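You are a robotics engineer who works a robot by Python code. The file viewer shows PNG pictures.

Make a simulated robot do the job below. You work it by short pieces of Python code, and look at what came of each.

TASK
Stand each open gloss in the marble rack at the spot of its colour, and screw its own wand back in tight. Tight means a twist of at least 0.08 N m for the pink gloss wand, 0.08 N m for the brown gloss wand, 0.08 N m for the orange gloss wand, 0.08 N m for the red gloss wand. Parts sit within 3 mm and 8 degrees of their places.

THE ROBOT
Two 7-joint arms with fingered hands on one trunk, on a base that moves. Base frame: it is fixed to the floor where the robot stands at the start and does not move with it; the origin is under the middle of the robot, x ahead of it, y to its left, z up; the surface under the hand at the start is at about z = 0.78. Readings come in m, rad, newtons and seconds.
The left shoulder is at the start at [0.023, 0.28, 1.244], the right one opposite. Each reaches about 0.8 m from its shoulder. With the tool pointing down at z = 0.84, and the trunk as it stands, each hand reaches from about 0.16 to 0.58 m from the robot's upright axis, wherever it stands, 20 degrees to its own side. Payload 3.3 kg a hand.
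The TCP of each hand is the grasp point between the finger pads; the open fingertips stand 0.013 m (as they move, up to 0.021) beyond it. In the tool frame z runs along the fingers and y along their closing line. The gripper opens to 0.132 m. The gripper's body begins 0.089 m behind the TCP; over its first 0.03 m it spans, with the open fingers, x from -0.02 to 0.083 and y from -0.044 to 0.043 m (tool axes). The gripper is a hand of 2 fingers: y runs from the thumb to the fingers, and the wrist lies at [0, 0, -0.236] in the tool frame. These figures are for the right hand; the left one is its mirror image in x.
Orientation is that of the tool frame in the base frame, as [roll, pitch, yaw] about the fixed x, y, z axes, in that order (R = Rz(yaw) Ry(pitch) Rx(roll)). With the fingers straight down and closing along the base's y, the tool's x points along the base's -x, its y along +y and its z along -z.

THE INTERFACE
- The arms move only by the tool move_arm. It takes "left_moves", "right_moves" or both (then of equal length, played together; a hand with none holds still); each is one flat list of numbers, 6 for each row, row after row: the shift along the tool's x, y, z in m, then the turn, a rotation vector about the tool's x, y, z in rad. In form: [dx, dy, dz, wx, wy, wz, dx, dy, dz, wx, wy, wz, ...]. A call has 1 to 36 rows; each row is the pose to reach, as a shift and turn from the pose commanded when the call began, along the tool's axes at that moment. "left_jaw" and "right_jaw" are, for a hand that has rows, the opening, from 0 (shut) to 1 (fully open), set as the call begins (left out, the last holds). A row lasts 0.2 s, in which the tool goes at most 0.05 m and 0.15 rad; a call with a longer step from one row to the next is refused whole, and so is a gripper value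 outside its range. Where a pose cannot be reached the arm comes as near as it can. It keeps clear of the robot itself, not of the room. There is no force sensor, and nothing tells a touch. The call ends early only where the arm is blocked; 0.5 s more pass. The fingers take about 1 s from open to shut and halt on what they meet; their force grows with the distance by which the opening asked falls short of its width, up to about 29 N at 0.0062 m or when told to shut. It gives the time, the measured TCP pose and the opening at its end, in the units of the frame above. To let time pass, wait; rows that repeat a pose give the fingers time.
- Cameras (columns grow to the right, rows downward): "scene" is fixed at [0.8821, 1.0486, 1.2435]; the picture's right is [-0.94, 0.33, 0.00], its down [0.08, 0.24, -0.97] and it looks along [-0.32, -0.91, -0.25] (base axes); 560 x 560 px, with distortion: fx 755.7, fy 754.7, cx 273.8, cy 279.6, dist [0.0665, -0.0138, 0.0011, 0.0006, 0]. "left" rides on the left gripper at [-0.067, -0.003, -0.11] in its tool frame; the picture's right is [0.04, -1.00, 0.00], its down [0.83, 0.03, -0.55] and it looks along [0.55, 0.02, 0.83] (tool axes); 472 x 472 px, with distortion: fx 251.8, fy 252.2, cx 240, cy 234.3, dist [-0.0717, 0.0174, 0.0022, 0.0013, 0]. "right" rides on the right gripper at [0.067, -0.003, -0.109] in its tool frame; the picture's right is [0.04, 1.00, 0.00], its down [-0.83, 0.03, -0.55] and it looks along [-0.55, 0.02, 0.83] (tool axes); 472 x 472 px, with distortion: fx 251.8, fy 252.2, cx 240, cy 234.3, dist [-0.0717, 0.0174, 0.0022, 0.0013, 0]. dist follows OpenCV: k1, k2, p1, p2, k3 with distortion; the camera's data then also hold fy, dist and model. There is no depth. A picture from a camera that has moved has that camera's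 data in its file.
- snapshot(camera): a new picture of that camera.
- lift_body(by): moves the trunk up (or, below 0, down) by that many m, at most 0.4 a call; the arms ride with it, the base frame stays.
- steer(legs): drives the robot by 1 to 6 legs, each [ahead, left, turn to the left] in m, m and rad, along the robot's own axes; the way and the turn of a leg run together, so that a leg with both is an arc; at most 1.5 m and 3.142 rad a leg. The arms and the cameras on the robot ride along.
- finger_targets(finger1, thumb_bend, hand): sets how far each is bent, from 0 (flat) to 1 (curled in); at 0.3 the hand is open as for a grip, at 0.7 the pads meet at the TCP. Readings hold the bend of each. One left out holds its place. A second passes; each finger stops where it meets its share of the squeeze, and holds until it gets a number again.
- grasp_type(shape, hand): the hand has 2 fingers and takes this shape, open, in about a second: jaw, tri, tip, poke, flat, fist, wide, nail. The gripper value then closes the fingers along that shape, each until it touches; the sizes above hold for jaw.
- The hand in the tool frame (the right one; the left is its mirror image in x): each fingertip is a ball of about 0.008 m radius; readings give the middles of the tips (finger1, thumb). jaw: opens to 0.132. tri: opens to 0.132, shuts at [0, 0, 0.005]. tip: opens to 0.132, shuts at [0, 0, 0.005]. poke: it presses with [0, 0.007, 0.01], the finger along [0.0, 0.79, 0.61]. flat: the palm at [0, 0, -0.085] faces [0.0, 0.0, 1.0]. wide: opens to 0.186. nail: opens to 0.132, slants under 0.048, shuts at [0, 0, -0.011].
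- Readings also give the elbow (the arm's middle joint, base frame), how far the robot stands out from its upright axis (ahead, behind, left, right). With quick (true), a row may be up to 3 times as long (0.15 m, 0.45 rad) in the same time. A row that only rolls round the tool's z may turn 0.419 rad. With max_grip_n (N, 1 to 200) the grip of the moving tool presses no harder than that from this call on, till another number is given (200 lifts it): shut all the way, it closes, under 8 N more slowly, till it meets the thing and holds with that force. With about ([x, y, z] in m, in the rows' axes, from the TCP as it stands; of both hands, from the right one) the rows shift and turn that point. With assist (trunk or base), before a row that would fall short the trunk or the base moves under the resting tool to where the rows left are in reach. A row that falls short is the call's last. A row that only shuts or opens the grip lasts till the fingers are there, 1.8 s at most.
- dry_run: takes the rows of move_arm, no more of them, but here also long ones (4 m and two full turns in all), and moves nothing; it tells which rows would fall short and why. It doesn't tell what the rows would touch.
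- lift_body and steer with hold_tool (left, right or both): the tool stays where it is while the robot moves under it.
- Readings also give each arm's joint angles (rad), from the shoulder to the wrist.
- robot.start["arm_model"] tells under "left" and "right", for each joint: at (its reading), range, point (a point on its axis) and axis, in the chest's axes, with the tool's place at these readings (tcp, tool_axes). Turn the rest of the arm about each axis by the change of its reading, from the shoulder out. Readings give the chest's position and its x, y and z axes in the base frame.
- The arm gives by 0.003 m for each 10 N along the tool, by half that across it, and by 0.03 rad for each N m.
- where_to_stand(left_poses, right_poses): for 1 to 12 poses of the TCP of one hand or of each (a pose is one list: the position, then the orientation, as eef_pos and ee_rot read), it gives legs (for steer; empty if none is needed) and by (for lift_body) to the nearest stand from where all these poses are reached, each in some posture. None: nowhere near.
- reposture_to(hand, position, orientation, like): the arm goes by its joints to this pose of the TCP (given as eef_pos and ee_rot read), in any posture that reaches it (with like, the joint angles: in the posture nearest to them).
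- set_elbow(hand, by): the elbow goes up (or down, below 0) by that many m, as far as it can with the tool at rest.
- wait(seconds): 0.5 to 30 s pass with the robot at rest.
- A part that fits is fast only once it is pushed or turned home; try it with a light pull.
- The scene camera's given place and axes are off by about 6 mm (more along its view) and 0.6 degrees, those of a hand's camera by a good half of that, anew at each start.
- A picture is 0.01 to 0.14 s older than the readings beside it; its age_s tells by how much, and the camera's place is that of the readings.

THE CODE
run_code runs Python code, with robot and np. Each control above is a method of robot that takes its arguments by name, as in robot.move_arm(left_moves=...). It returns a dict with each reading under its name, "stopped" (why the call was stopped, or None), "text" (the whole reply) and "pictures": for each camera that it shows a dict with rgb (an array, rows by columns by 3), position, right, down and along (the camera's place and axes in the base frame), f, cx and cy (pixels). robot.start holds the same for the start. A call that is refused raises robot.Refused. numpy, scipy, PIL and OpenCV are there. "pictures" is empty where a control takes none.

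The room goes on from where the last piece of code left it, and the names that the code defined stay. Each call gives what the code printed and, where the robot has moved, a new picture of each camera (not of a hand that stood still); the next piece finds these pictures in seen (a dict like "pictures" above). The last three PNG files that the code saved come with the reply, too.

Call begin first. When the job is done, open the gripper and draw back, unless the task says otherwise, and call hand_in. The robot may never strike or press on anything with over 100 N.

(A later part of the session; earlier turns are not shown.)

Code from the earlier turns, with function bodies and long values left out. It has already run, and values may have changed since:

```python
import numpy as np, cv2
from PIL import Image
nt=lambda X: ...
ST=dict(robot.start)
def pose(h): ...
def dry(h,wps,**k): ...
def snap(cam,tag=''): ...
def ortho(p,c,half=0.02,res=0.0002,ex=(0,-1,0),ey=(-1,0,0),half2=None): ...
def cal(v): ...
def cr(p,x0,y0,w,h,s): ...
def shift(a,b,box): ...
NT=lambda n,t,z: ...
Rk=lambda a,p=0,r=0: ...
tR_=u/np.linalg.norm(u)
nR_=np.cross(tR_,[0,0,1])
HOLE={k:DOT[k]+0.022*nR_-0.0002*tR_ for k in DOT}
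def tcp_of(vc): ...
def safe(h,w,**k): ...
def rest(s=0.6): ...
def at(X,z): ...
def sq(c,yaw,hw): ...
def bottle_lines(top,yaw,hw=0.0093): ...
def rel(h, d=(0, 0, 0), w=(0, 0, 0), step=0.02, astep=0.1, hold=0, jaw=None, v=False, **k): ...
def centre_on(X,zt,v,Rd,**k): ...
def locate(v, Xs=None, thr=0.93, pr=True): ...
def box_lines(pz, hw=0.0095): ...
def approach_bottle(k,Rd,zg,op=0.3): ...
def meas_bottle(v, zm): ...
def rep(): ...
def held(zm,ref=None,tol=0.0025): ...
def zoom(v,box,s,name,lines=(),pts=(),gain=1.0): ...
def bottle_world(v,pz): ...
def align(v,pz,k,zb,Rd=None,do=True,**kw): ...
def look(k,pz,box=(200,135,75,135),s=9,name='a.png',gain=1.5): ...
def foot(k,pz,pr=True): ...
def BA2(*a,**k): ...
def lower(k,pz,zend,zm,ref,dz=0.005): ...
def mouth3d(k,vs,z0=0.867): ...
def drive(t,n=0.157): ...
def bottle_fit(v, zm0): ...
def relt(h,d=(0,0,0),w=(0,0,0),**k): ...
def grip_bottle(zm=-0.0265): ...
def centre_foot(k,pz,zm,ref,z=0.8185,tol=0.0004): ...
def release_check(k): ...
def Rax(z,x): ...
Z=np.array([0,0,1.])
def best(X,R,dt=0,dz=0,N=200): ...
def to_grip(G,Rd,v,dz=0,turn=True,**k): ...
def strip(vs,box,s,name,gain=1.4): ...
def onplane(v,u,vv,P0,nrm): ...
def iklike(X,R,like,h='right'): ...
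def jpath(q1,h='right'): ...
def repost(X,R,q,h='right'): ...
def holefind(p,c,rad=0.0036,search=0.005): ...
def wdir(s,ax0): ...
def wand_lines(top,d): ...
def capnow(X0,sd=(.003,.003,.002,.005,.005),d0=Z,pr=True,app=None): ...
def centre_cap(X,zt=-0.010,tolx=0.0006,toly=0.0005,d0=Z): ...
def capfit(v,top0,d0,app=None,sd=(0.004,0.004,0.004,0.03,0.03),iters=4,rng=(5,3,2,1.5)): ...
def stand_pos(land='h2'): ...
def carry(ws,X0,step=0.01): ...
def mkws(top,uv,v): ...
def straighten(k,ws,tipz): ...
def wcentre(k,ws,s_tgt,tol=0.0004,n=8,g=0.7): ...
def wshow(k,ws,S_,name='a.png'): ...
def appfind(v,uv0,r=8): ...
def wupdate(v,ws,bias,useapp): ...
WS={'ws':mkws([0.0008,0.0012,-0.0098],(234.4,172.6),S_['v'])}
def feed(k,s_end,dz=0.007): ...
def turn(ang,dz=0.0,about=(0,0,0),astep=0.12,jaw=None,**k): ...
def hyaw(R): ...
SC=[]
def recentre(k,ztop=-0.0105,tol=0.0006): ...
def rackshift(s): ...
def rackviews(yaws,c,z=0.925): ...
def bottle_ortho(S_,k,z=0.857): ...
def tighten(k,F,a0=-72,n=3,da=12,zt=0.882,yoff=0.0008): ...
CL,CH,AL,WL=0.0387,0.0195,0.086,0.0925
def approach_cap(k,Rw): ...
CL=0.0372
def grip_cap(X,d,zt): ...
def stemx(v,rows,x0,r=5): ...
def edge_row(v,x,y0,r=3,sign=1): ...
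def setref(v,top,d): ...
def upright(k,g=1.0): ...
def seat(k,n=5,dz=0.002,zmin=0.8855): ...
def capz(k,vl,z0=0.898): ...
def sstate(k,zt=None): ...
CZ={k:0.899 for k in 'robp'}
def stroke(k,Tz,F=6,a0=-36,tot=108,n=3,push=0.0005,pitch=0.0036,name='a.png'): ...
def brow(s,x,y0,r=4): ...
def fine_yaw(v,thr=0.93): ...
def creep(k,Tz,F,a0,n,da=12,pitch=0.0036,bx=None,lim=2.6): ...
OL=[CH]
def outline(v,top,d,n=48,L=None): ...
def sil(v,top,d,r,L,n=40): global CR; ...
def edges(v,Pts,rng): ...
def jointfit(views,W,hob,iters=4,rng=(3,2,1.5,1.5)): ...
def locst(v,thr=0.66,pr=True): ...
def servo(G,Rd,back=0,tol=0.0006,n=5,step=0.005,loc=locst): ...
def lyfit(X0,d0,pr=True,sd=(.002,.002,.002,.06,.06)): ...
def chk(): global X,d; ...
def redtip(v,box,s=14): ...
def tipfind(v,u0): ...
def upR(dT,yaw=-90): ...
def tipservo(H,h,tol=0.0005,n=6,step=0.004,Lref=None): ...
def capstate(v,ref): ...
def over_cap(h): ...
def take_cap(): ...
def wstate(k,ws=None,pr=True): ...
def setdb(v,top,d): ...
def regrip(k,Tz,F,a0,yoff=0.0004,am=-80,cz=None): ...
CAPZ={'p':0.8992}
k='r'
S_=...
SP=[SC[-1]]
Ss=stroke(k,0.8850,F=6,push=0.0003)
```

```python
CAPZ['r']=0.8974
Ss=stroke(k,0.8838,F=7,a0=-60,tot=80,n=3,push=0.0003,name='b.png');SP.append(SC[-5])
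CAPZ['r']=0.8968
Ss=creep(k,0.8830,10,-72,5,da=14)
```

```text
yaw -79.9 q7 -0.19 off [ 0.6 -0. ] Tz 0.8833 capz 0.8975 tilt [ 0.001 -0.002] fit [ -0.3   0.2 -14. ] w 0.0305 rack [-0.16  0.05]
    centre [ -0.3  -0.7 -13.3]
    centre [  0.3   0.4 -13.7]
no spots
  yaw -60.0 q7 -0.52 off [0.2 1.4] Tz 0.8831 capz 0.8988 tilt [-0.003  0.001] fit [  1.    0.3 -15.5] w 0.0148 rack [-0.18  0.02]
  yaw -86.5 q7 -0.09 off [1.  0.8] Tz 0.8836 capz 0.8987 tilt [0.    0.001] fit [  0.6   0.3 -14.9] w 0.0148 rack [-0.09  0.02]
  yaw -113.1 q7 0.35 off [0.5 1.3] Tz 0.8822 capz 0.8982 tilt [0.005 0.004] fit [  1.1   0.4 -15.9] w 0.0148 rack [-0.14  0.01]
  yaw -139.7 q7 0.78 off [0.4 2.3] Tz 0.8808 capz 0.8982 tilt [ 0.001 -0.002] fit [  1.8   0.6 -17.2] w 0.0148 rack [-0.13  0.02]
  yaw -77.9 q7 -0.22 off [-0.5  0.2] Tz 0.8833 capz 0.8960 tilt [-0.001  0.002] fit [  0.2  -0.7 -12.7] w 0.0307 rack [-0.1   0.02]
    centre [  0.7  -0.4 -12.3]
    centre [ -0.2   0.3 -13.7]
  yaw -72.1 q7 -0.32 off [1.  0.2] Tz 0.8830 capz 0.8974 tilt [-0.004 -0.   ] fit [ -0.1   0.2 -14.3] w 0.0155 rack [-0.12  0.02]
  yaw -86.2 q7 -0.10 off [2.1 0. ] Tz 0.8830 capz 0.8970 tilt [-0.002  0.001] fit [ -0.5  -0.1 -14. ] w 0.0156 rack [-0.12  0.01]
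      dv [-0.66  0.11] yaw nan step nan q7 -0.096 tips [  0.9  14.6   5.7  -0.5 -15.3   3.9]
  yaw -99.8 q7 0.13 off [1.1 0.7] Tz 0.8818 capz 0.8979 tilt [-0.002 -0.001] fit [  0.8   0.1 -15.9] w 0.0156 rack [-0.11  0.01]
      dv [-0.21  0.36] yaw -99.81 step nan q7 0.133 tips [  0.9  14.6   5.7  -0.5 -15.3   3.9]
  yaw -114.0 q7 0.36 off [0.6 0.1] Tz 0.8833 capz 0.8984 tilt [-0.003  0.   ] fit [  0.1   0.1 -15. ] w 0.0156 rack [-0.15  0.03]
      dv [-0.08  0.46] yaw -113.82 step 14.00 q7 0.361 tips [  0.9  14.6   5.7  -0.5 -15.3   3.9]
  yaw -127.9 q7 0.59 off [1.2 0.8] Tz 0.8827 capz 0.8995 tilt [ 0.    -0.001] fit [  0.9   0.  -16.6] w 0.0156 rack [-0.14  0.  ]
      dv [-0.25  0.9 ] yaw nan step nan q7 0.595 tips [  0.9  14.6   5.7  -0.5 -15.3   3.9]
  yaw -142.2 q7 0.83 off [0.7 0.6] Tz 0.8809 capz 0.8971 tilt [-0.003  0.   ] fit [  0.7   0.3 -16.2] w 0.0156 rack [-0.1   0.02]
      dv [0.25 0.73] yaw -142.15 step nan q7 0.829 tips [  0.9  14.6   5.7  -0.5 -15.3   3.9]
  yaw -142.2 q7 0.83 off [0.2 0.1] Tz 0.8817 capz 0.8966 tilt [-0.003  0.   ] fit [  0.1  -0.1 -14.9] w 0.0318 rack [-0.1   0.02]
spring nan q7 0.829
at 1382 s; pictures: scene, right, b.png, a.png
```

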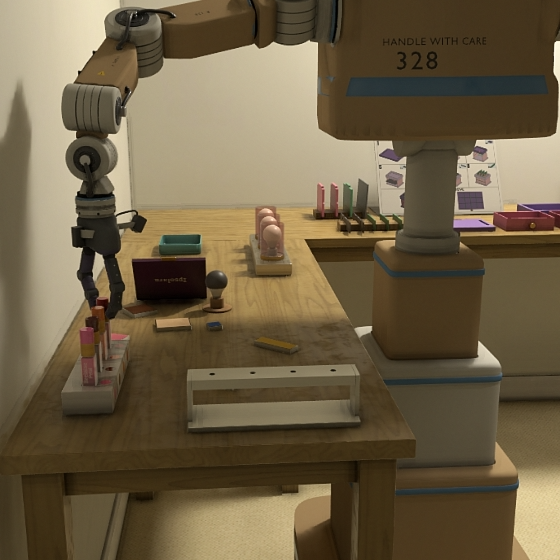

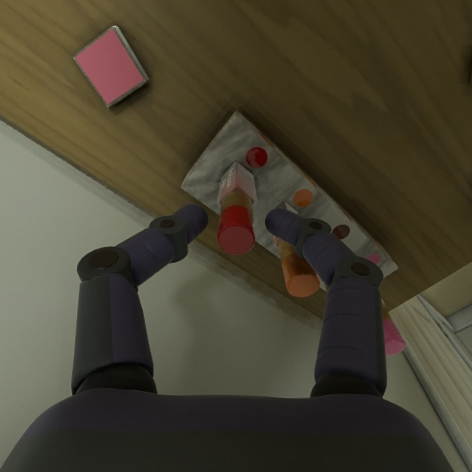

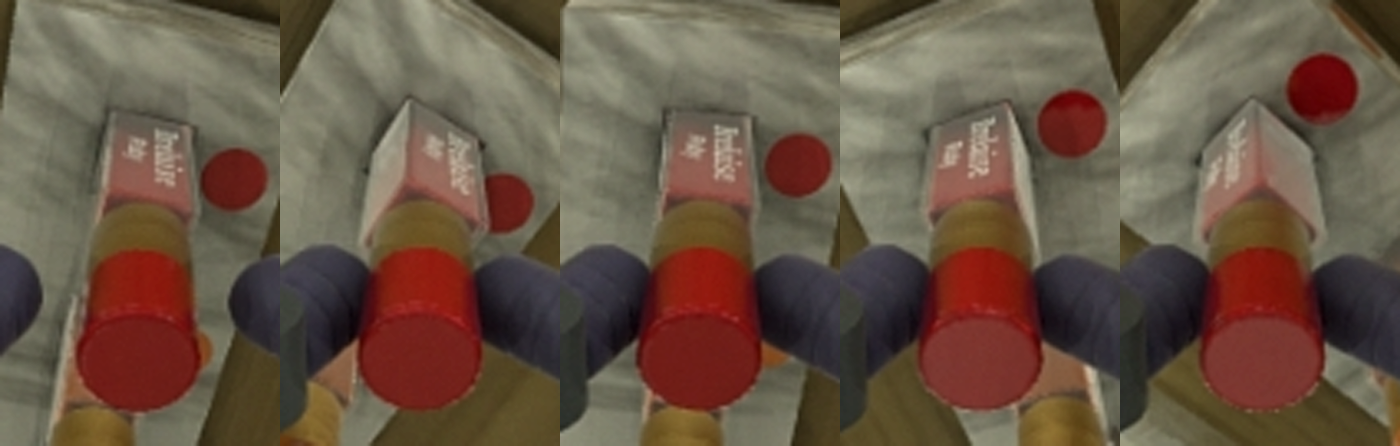

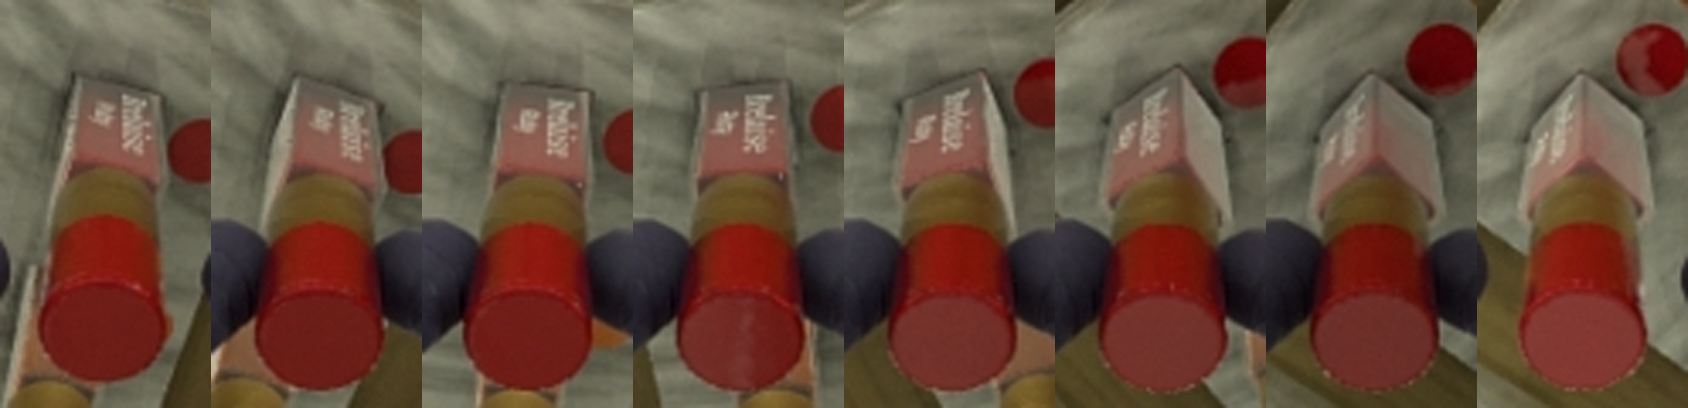

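```python
CAPZ['r']=0.8963
Ss=creep(k,0.8822,16,-78,6,da=10,pitch=0.002)
```

```text
yaw -77.7 q7 -0.23 off [ 0.4 -0.2] Tz 0.8821 capz 0.8957 tilt [-0.004  0.002] fit [ -0.4   0.2 -13.5] w 0.0318 rack [-0.11  0.02]
    centre [  0.1   0.2 -14.2]
  yaw -77.7 q7 -0.23 off [ 0.5 -0.1] Tz 0.8820 capz 0.8963 tilt [-0.004  0.002] fit [ -0.3   0.8 -14.2] w 0.0147 rack [-0.1   0.04]
  yaw -87.6 q7 -0.06 off [0.2 0.5] Tz 0.8818 capz 0.8972 tilt [ 0.001 -0.002] fit [  0.3   0.7 -15.3] w 0.0147 rack [-0.09  0.02]
      dv [-0.08  0.19] yaw nan step nan q7 -0.061 tips [  0.3  14.4   4.4  -0.1 -14.9   4.3]
  yaw -97.6 q7 0.10 off [0.1 0.9] Tz 0.8812 capz 0.8971 tilt [-0.     0.001] fit [  0.6   0.7 -15.8] w 0.0146 rack [-0.12  0.01]
      dv [-0.04  0.26] yaw -97.55 step nan q7 0.105 tips [  0.3  14.4   4.4  -0.1 -14.9   4.3]
  yaw -107.6 q7 0.27 off [-0.6  0.8] Tz 0.8812 capz 0.8970 tilt [ 0.001 -0.001] fit [  0.7   0.7 -15.6] w 0.0146 rack [-0.11  0.01]
      dv [-0.11 -0.06] yaw -107.59 step 10.04 q7 0.274 tips [  0.3  14.4   4.4  -0.1 -14.9   4.3]
no spots
  yaw -117.6 q7 0.44 off [0.3 0.6] Tz 0.8820 capz 0.8976 tilt [0.001 0.002] fit [  0.5   0.5 -15.5] w 0.0146 rack [-0.1   0.02]
      dv [-0.4   0.07] yaw nan step nan q7 0.438 tips [  0.3  14.4   4.4  -0.1 -14.9   4.3]
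no spots
  yaw -127.2 q7 0.59 off [1.  1.3] Tz 0.8814 capz 0.8983 tilt [ 0.001 -0.001] fit [  1.3   0.3 -16.7] w 0.0146 rack [-0.11  0.02]
      dv [-0.78  0.27] yaw nan step nan q7 0.59 tips [  0.3  14.4   4.4  -0.1 -14.9   4.3]
  yaw -137.7 q7 0.77 off [-0.9  0. ] Tz 0.8815 capz 0.8916 tilt [-0.001  0.001] fit [  0.    0.6 -10.2] w 0.0143 rack [-0.16  0.05]
      dv [-0.2  -5.06] yaw -137.26 step nan q7 0.77 tips [  0.4  14.2   4.7  -0.1 -14.9   4.3]
cap or rack shifted
  yaw -137.8 q7 0.77 off [-1.4 -0.1] Tz 0.8804 capz 0.8969 tilt [-0.001  0.001] fit [ -1.3  -0.9 -16.4] w 0.0335 rack [-0.16  0.03]
spring nan q7 0.773
at 1398 s; pictures: scene, right, a.png
```

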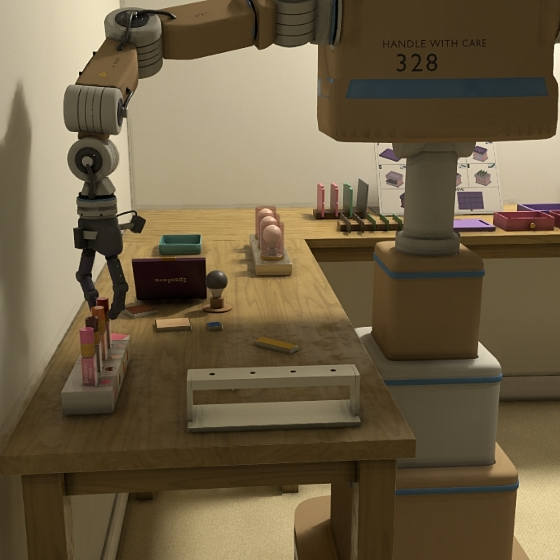

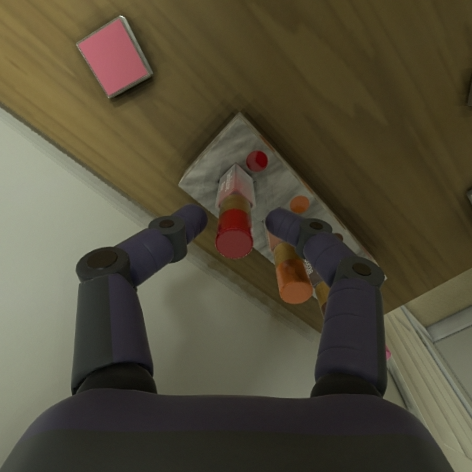

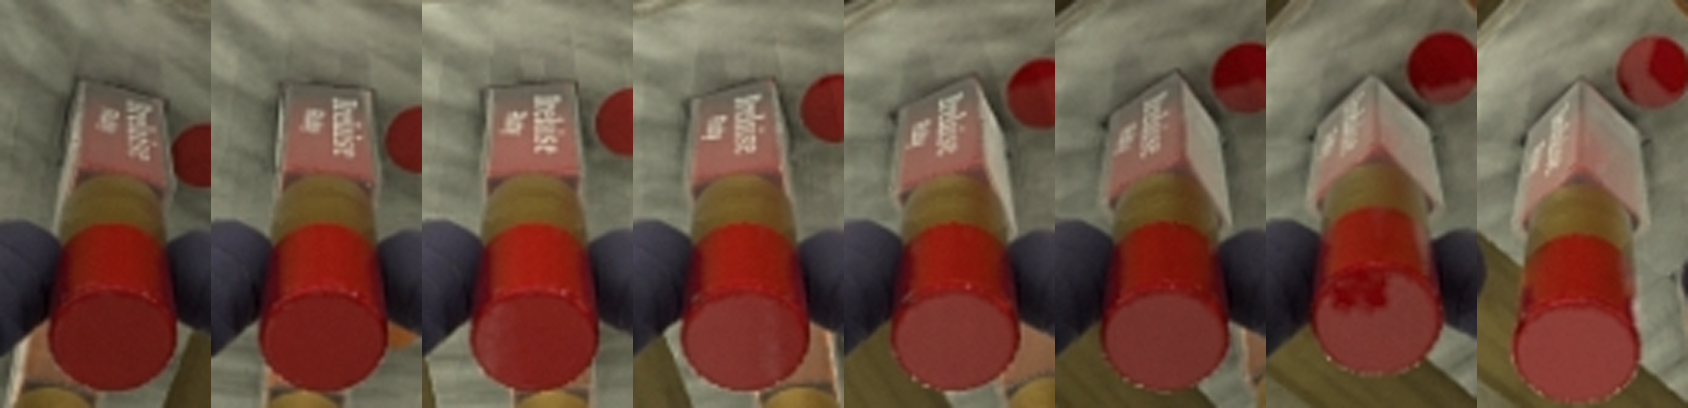

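```python
CAPZ['r']=0.8962
Ss=creep(k,0.8820,18,-80,4,da=8,pitch=0.0)
def relyaw(va,vb,c,half=0.022):
    # turn of the picture between two views beyond what the readings say, from the marble's pattern
    A=ortho(cal(va),c,half,0.0003)[0].astype(np.float32).mean(2);B=ortho(cal(vb),c,half,0.0003)[0].astype(np.float32).mean(2)
    W=np.eye(2,3,dtype=np.float32);cc,W=cv2.findTransformECC(A,B,W,cv2.MOTION_EUCLIDEAN,(3,200,1e-7),None,3)
    return hyaw(tcp_of(cal(vb))[1])-hyaw(tcp_of(cal(va))[1]),np.degrees(np.arctan2(W[1,0],W[0,0])),cc
for a_,b_ in zip(Ss[:-1],Ss[1:]): print(np.round(relyaw(a_['v'],b_['v'],NT(0.765,-0.028,0.786),0.035),3))
```

```text
yaw -80.3 q7 -0.18 off [-0.3 -0. ] Tz 0.8816 capz 0.8959 tilt [-0.002 -0.   ] fit [ -0.1  -0.7 -14.2] w 0.0335 rack [-0.13  0.01]
    centre [ -0.4  -0.7 -13.8]
    centre [  0.    0.5 -13.9]
  yaw -80.3 q7 -0.18 off [0.9 0. ] Tz 0.8824 capz 0.8970 tilt [-0.001  0.   ] fit [ -0.2   0.3 -14.6] w 0.0168 rack [-0.14  0.01]
  yaw -88.0 q7 -0.05 off [0.5 0.2] Tz 0.8813 capz 0.8964 tilt [ 0.002 -0.001] fit [ -0.    0.4 -14.9] w 0.0168 rack [-0.17  0.01]
      dv [0.06 0.02] yaw nan step nan q7 -0.054 tips [  0.3  14.6   4.2  -0.5 -14.3   4.5]
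  yaw -95.8 q7 0.07 off [0.5 0.2] Tz 0.8807 capz 0.8956 tilt [-0.001  0.001] fit [  0.1   0.3 -14.8] w 0.0168 rack [-0.13  0.03]
      dv [ 0.05 -0.23] yaw -95.77 step nan q7 0.072 tips [  0.3  14.6   4.2  -0.5 -14.3   4.5]
  yaw -103.6 q7 0.20 off [0.5 1.3] Tz 0.8806 capz 0.8949 tilt [-0.004 -0.002] fit [  1.3   0.2 -14.3] w 0.0168 rack [-0.16  0.02]
      dv [-0.06 -2.98] yaw -103.58 step 7.81 q7 0.197 tips [  0.3  14.6   4.2  -0.5 -14.3   4.5]
cap or rack shifted
  yaw -103.9 q7 0.20 off [0.5 1.1] Tz 0.8803 capz 0.8957 tilt [-0.003 -0.002] fit [  0.9   0.3 -15.2] w 0.0322 rack [-0.16  0.01]
spring 0.25 q7 0.201 
[-0.038  0.013  0.999]
[-7.66   7.739  0.955]
[-7.795  7.656  0.969]
[-7.941  8.001  0.953]
[-0.19   0.21   0.995]
at 1415 s; pictures: scene, right, a.png
```

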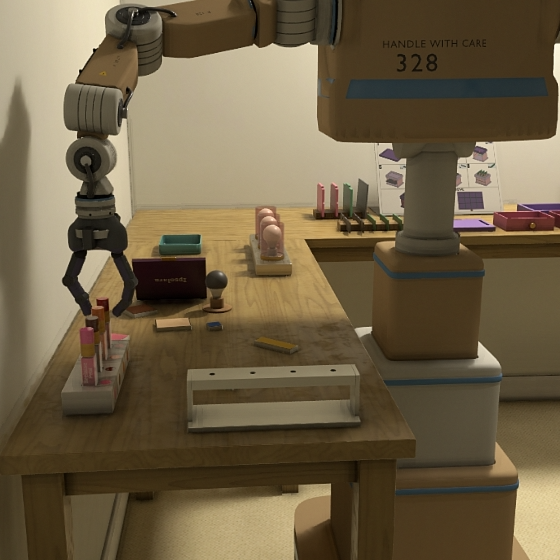

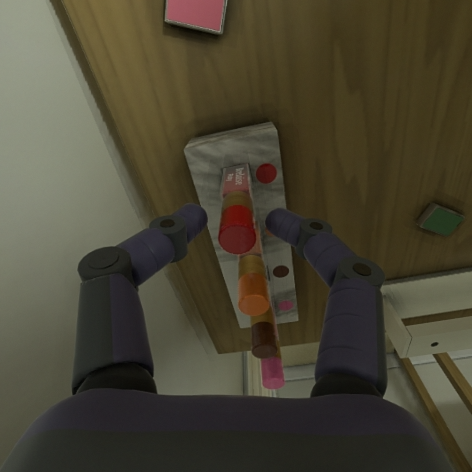

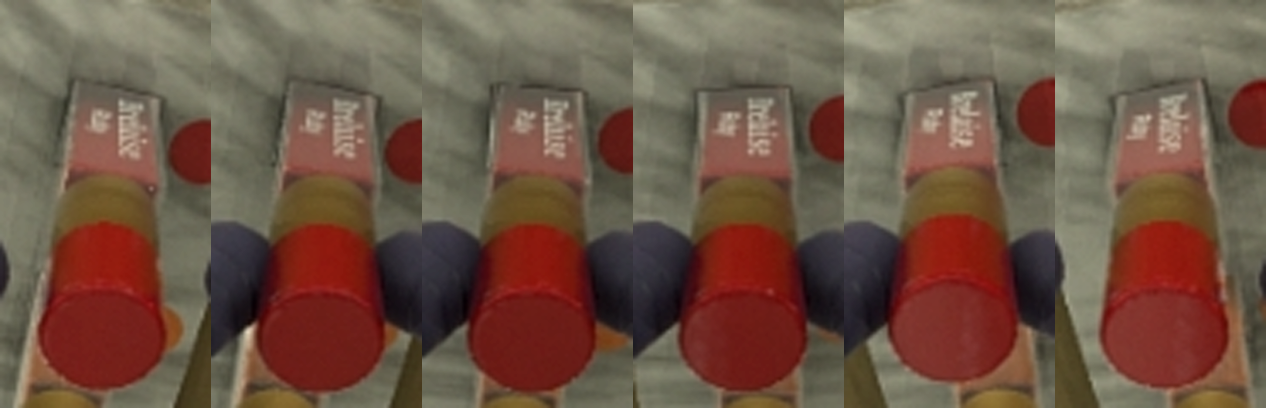

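```python
rel('right',(0,0,0.075),step=0.012);rest(0.5)
safe('right',[(NT(0.66,0.13,0.97),Rk(-100)),(NT(0.64,0.16,0.97),Rk(-180))],step=0.025)
Rs=Rk(-180,-0.7)
for X in (NT(0.67,0.162,0.88),NT(0.69,0.162,0.90)): print(dry('right',[(X+[0,0,0.06],Rs),(X,Rs)]))
```

```text
right [ 0.6613 -0.018   0.9685] [-3.138  0.008  2.87 ] w 0.0321 q [ 1.53  1.1  -1.79  1.48 -1.31 -0.    1.96]  perr(mm) [ 1.8  0.  -1.5] rerr [-0.006 -0.007 -0.006]
every row is in reach
right fingertips at the last pose, as now bent (base frame): [[0.698, -0.001, 0.876], [0.685, -0.048, 0.876]]
every row is in reach
right fingertips at the last pose, as now bent (base frame): [[0.717, -0.006, 0.896], [0.705, -0.054, 0.896]]
at 1421 s; pictures: scene, right
```

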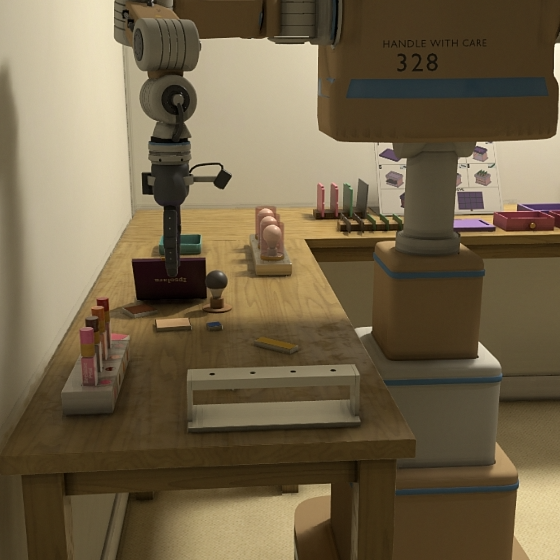

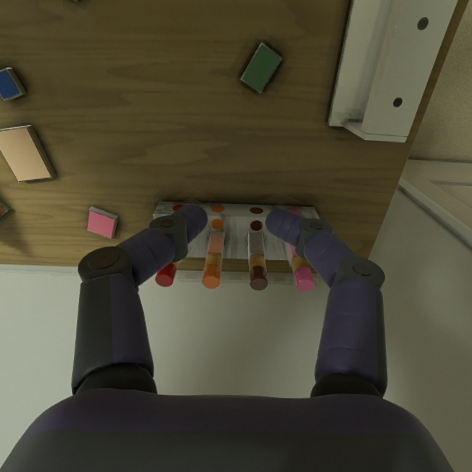

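```python
safe('right',[(NT(0.67,0.162,0.94),Rs),(NT(0.68,0.162,0.885),Rs)],step=0.02,jaw=1.0);rest(0.8)
v=snap('right');vl=locate(v);FV=vl
im,Xg=ortho(vl,at(0.5*(HOLE['o']+HOLE['b']),0.85),half=0.105,res=0.00015,ex=-tR_,ey=(0,0,-1),half2=0.06)
Image.fromarray(np.clip(im*1.35,0,255).astype(np.uint8)).save('a.png')
for k in 'robp':
    OL[0]=CL;X,d,e=capfit(vl,at(HOLE[k],0.8965),-Z,sd=(.001,.001,.003,.02,.02),rng=(3,2,1.5,1.5));OL[0]=CH
    print(k,'top z %.4f'%X[2],'off',np.round([(X-HOLE[k])@nR_*1e3,(X-HOLE[k])@tR_*1e3],1),np.round([d@nR_,d@tR_],3),round(e,2))
```

```text
right [ 0.6996 -0.025   0.8851] [3.137 0.693 2.876] w 0.1319 q [ 1.35  0.56 -2.25  1.26 -1.27 -0.44  2.46]  perr(mm) [1.1 1.8 0.1] rerr [0.005 0.006 0.003]
spots ['o', 'p'] corr [ 0.6 -0.7 -1.7  0.1  0.2 -0.6]
r top z 0.8949 off [-0.3  0. ] [-0.005  0.007] 0.36
o top z 0.8942 off [-0.4 -0.2] [ 0.005 -0.001] 0.39
b top z 0.8949 off [0.5 0.7] [-0.004 -0.   ] 0.49
p top z 0.8940 off [-0.8  0.3] [0.    0.007] 0.35
at 1424 s; pictures: scene, right, a.png
```

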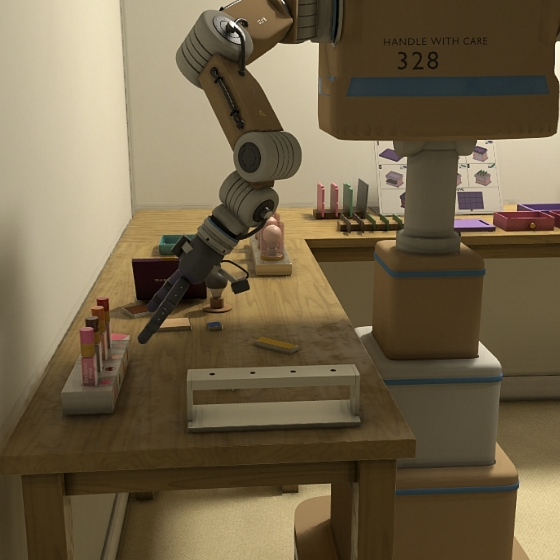

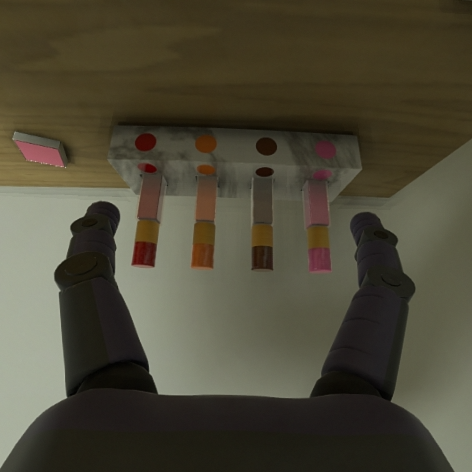

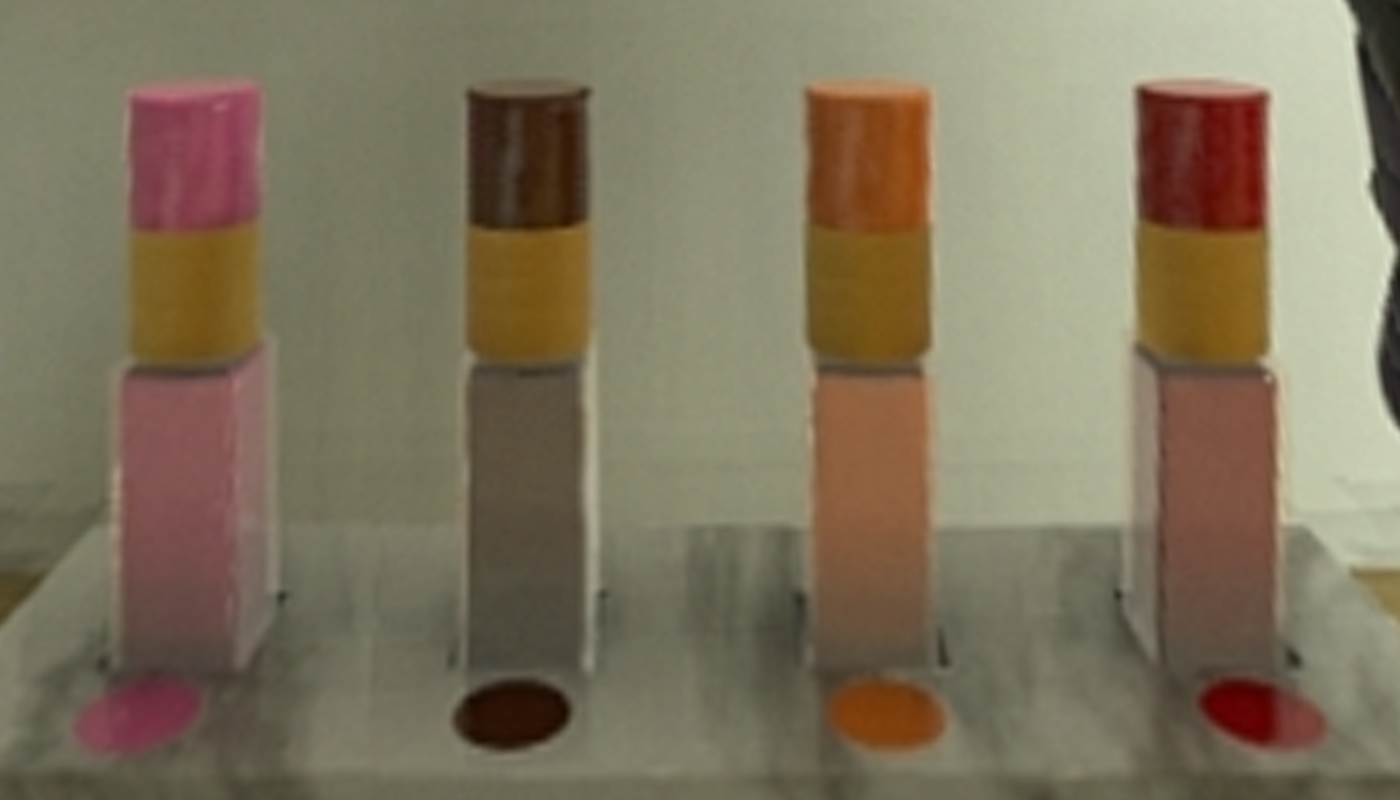

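```python
safe('right',[(NT(0.62,0.15,0.98),Rs),(NT(0.55,0.12,1.0),Rk(-180))],step=0.025)
safe('right',[(NT(0.50,0.08,1.0),Rk(-90))],step=0.025);rest(2.0)
s=snap('scene');s0=robot.start['pictures']['scene']
Image.fromarray(np.vstack([cr(s0,40,195,360,250,3),cr(s,40,195,360,250,3)])).save('a.png')
for name,box in [('rack',(60,392,58,26)),('stand',(300,410,66,24)),('yellow',(250,334,54,22)),('tan',(150,315,44,20)),('blue',(203,318,24,16)),('sponge',(202,268,32,46)),('palette',(130,256,74,46))]:
    try: print(name,np.round(shift(s0,s,box)[0],2))
    except Exception as e: print(name,'no fit')
print(ST['right_gripper_width'],ST['left_gripper_width'],nt(pose('right')[0]),nt(pose('left')[0]))
```

```text
right [ 0.56   -0.0346  0.9965] [3.138 0.004 2.883] w 0.1319 q [ 1.86  1.03 -2.19  1.98 -1.18 -0.02  2.48]  perr(mm) [-2.  -2.3 -3.5] rerr [ 0.002 -0.005  0.007]
right [ 0.5039 -0.0561  1.0028] [-3.14  -0.003 -1.841] w 0.1319 q [ 1.91  0.96 -2.2   2.23 -1.18 -0.06  1.21]  perr(mm) [0.8 1.3 2.8] rerr [-0.003 -0.001 -0.005]
rack [-0.13  0.02]
stand [0.34 0.48]
yellow [-0.54 -0.08]
tan [-0.11 -0.13]
blue [0.02 0.53]
sponge [-0.    0.02]
palette [ 0.02 -0.01]
0.1319 0.1318 [0.5004 0.0817 1.0023] [-0.0453  0.1435  1.2075]
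at 1432 s; pictures: scene, right, a.png
```

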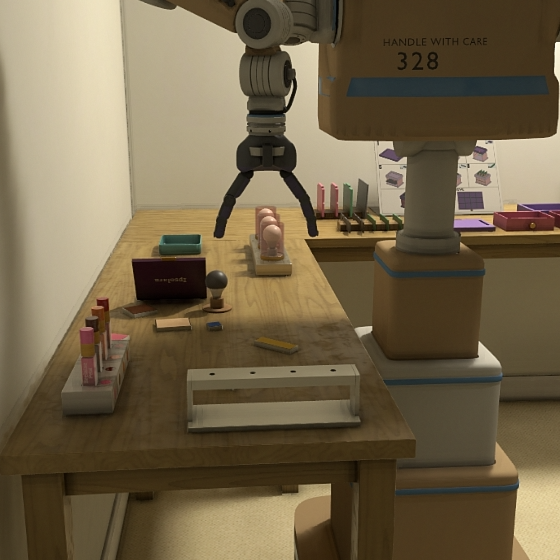

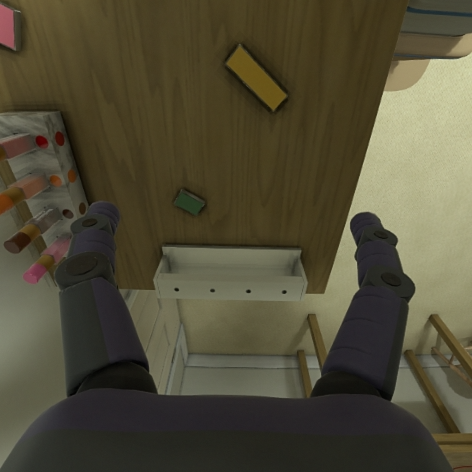

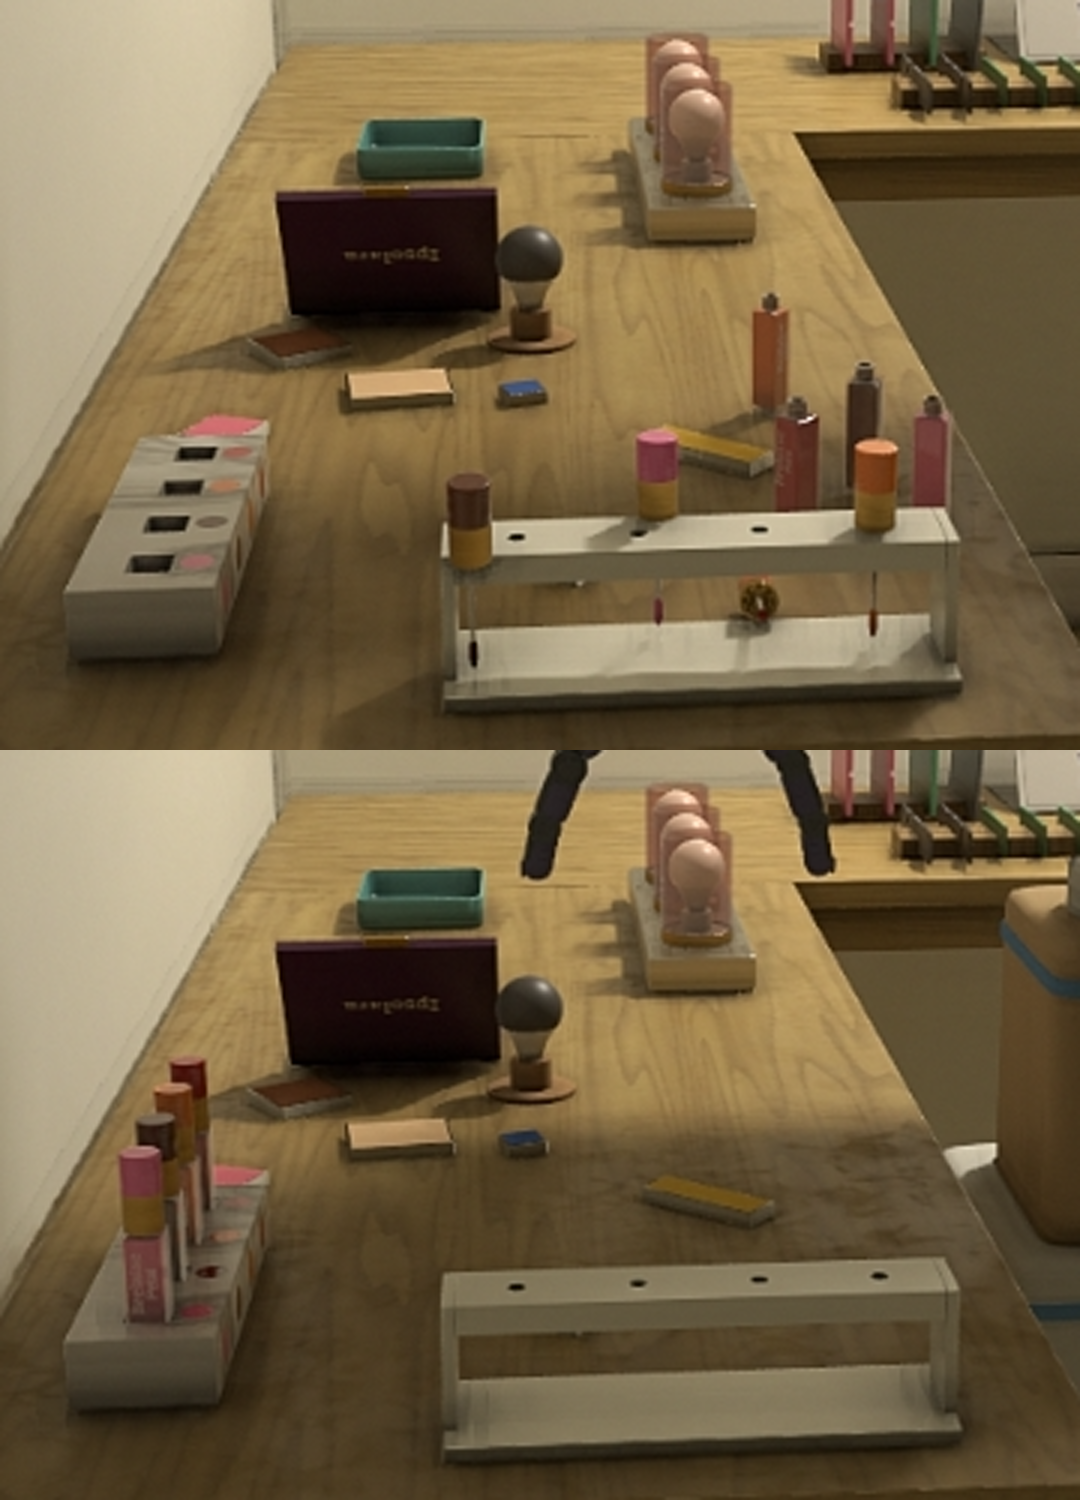

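Request:
hand_in()

```text
Handed in.
```

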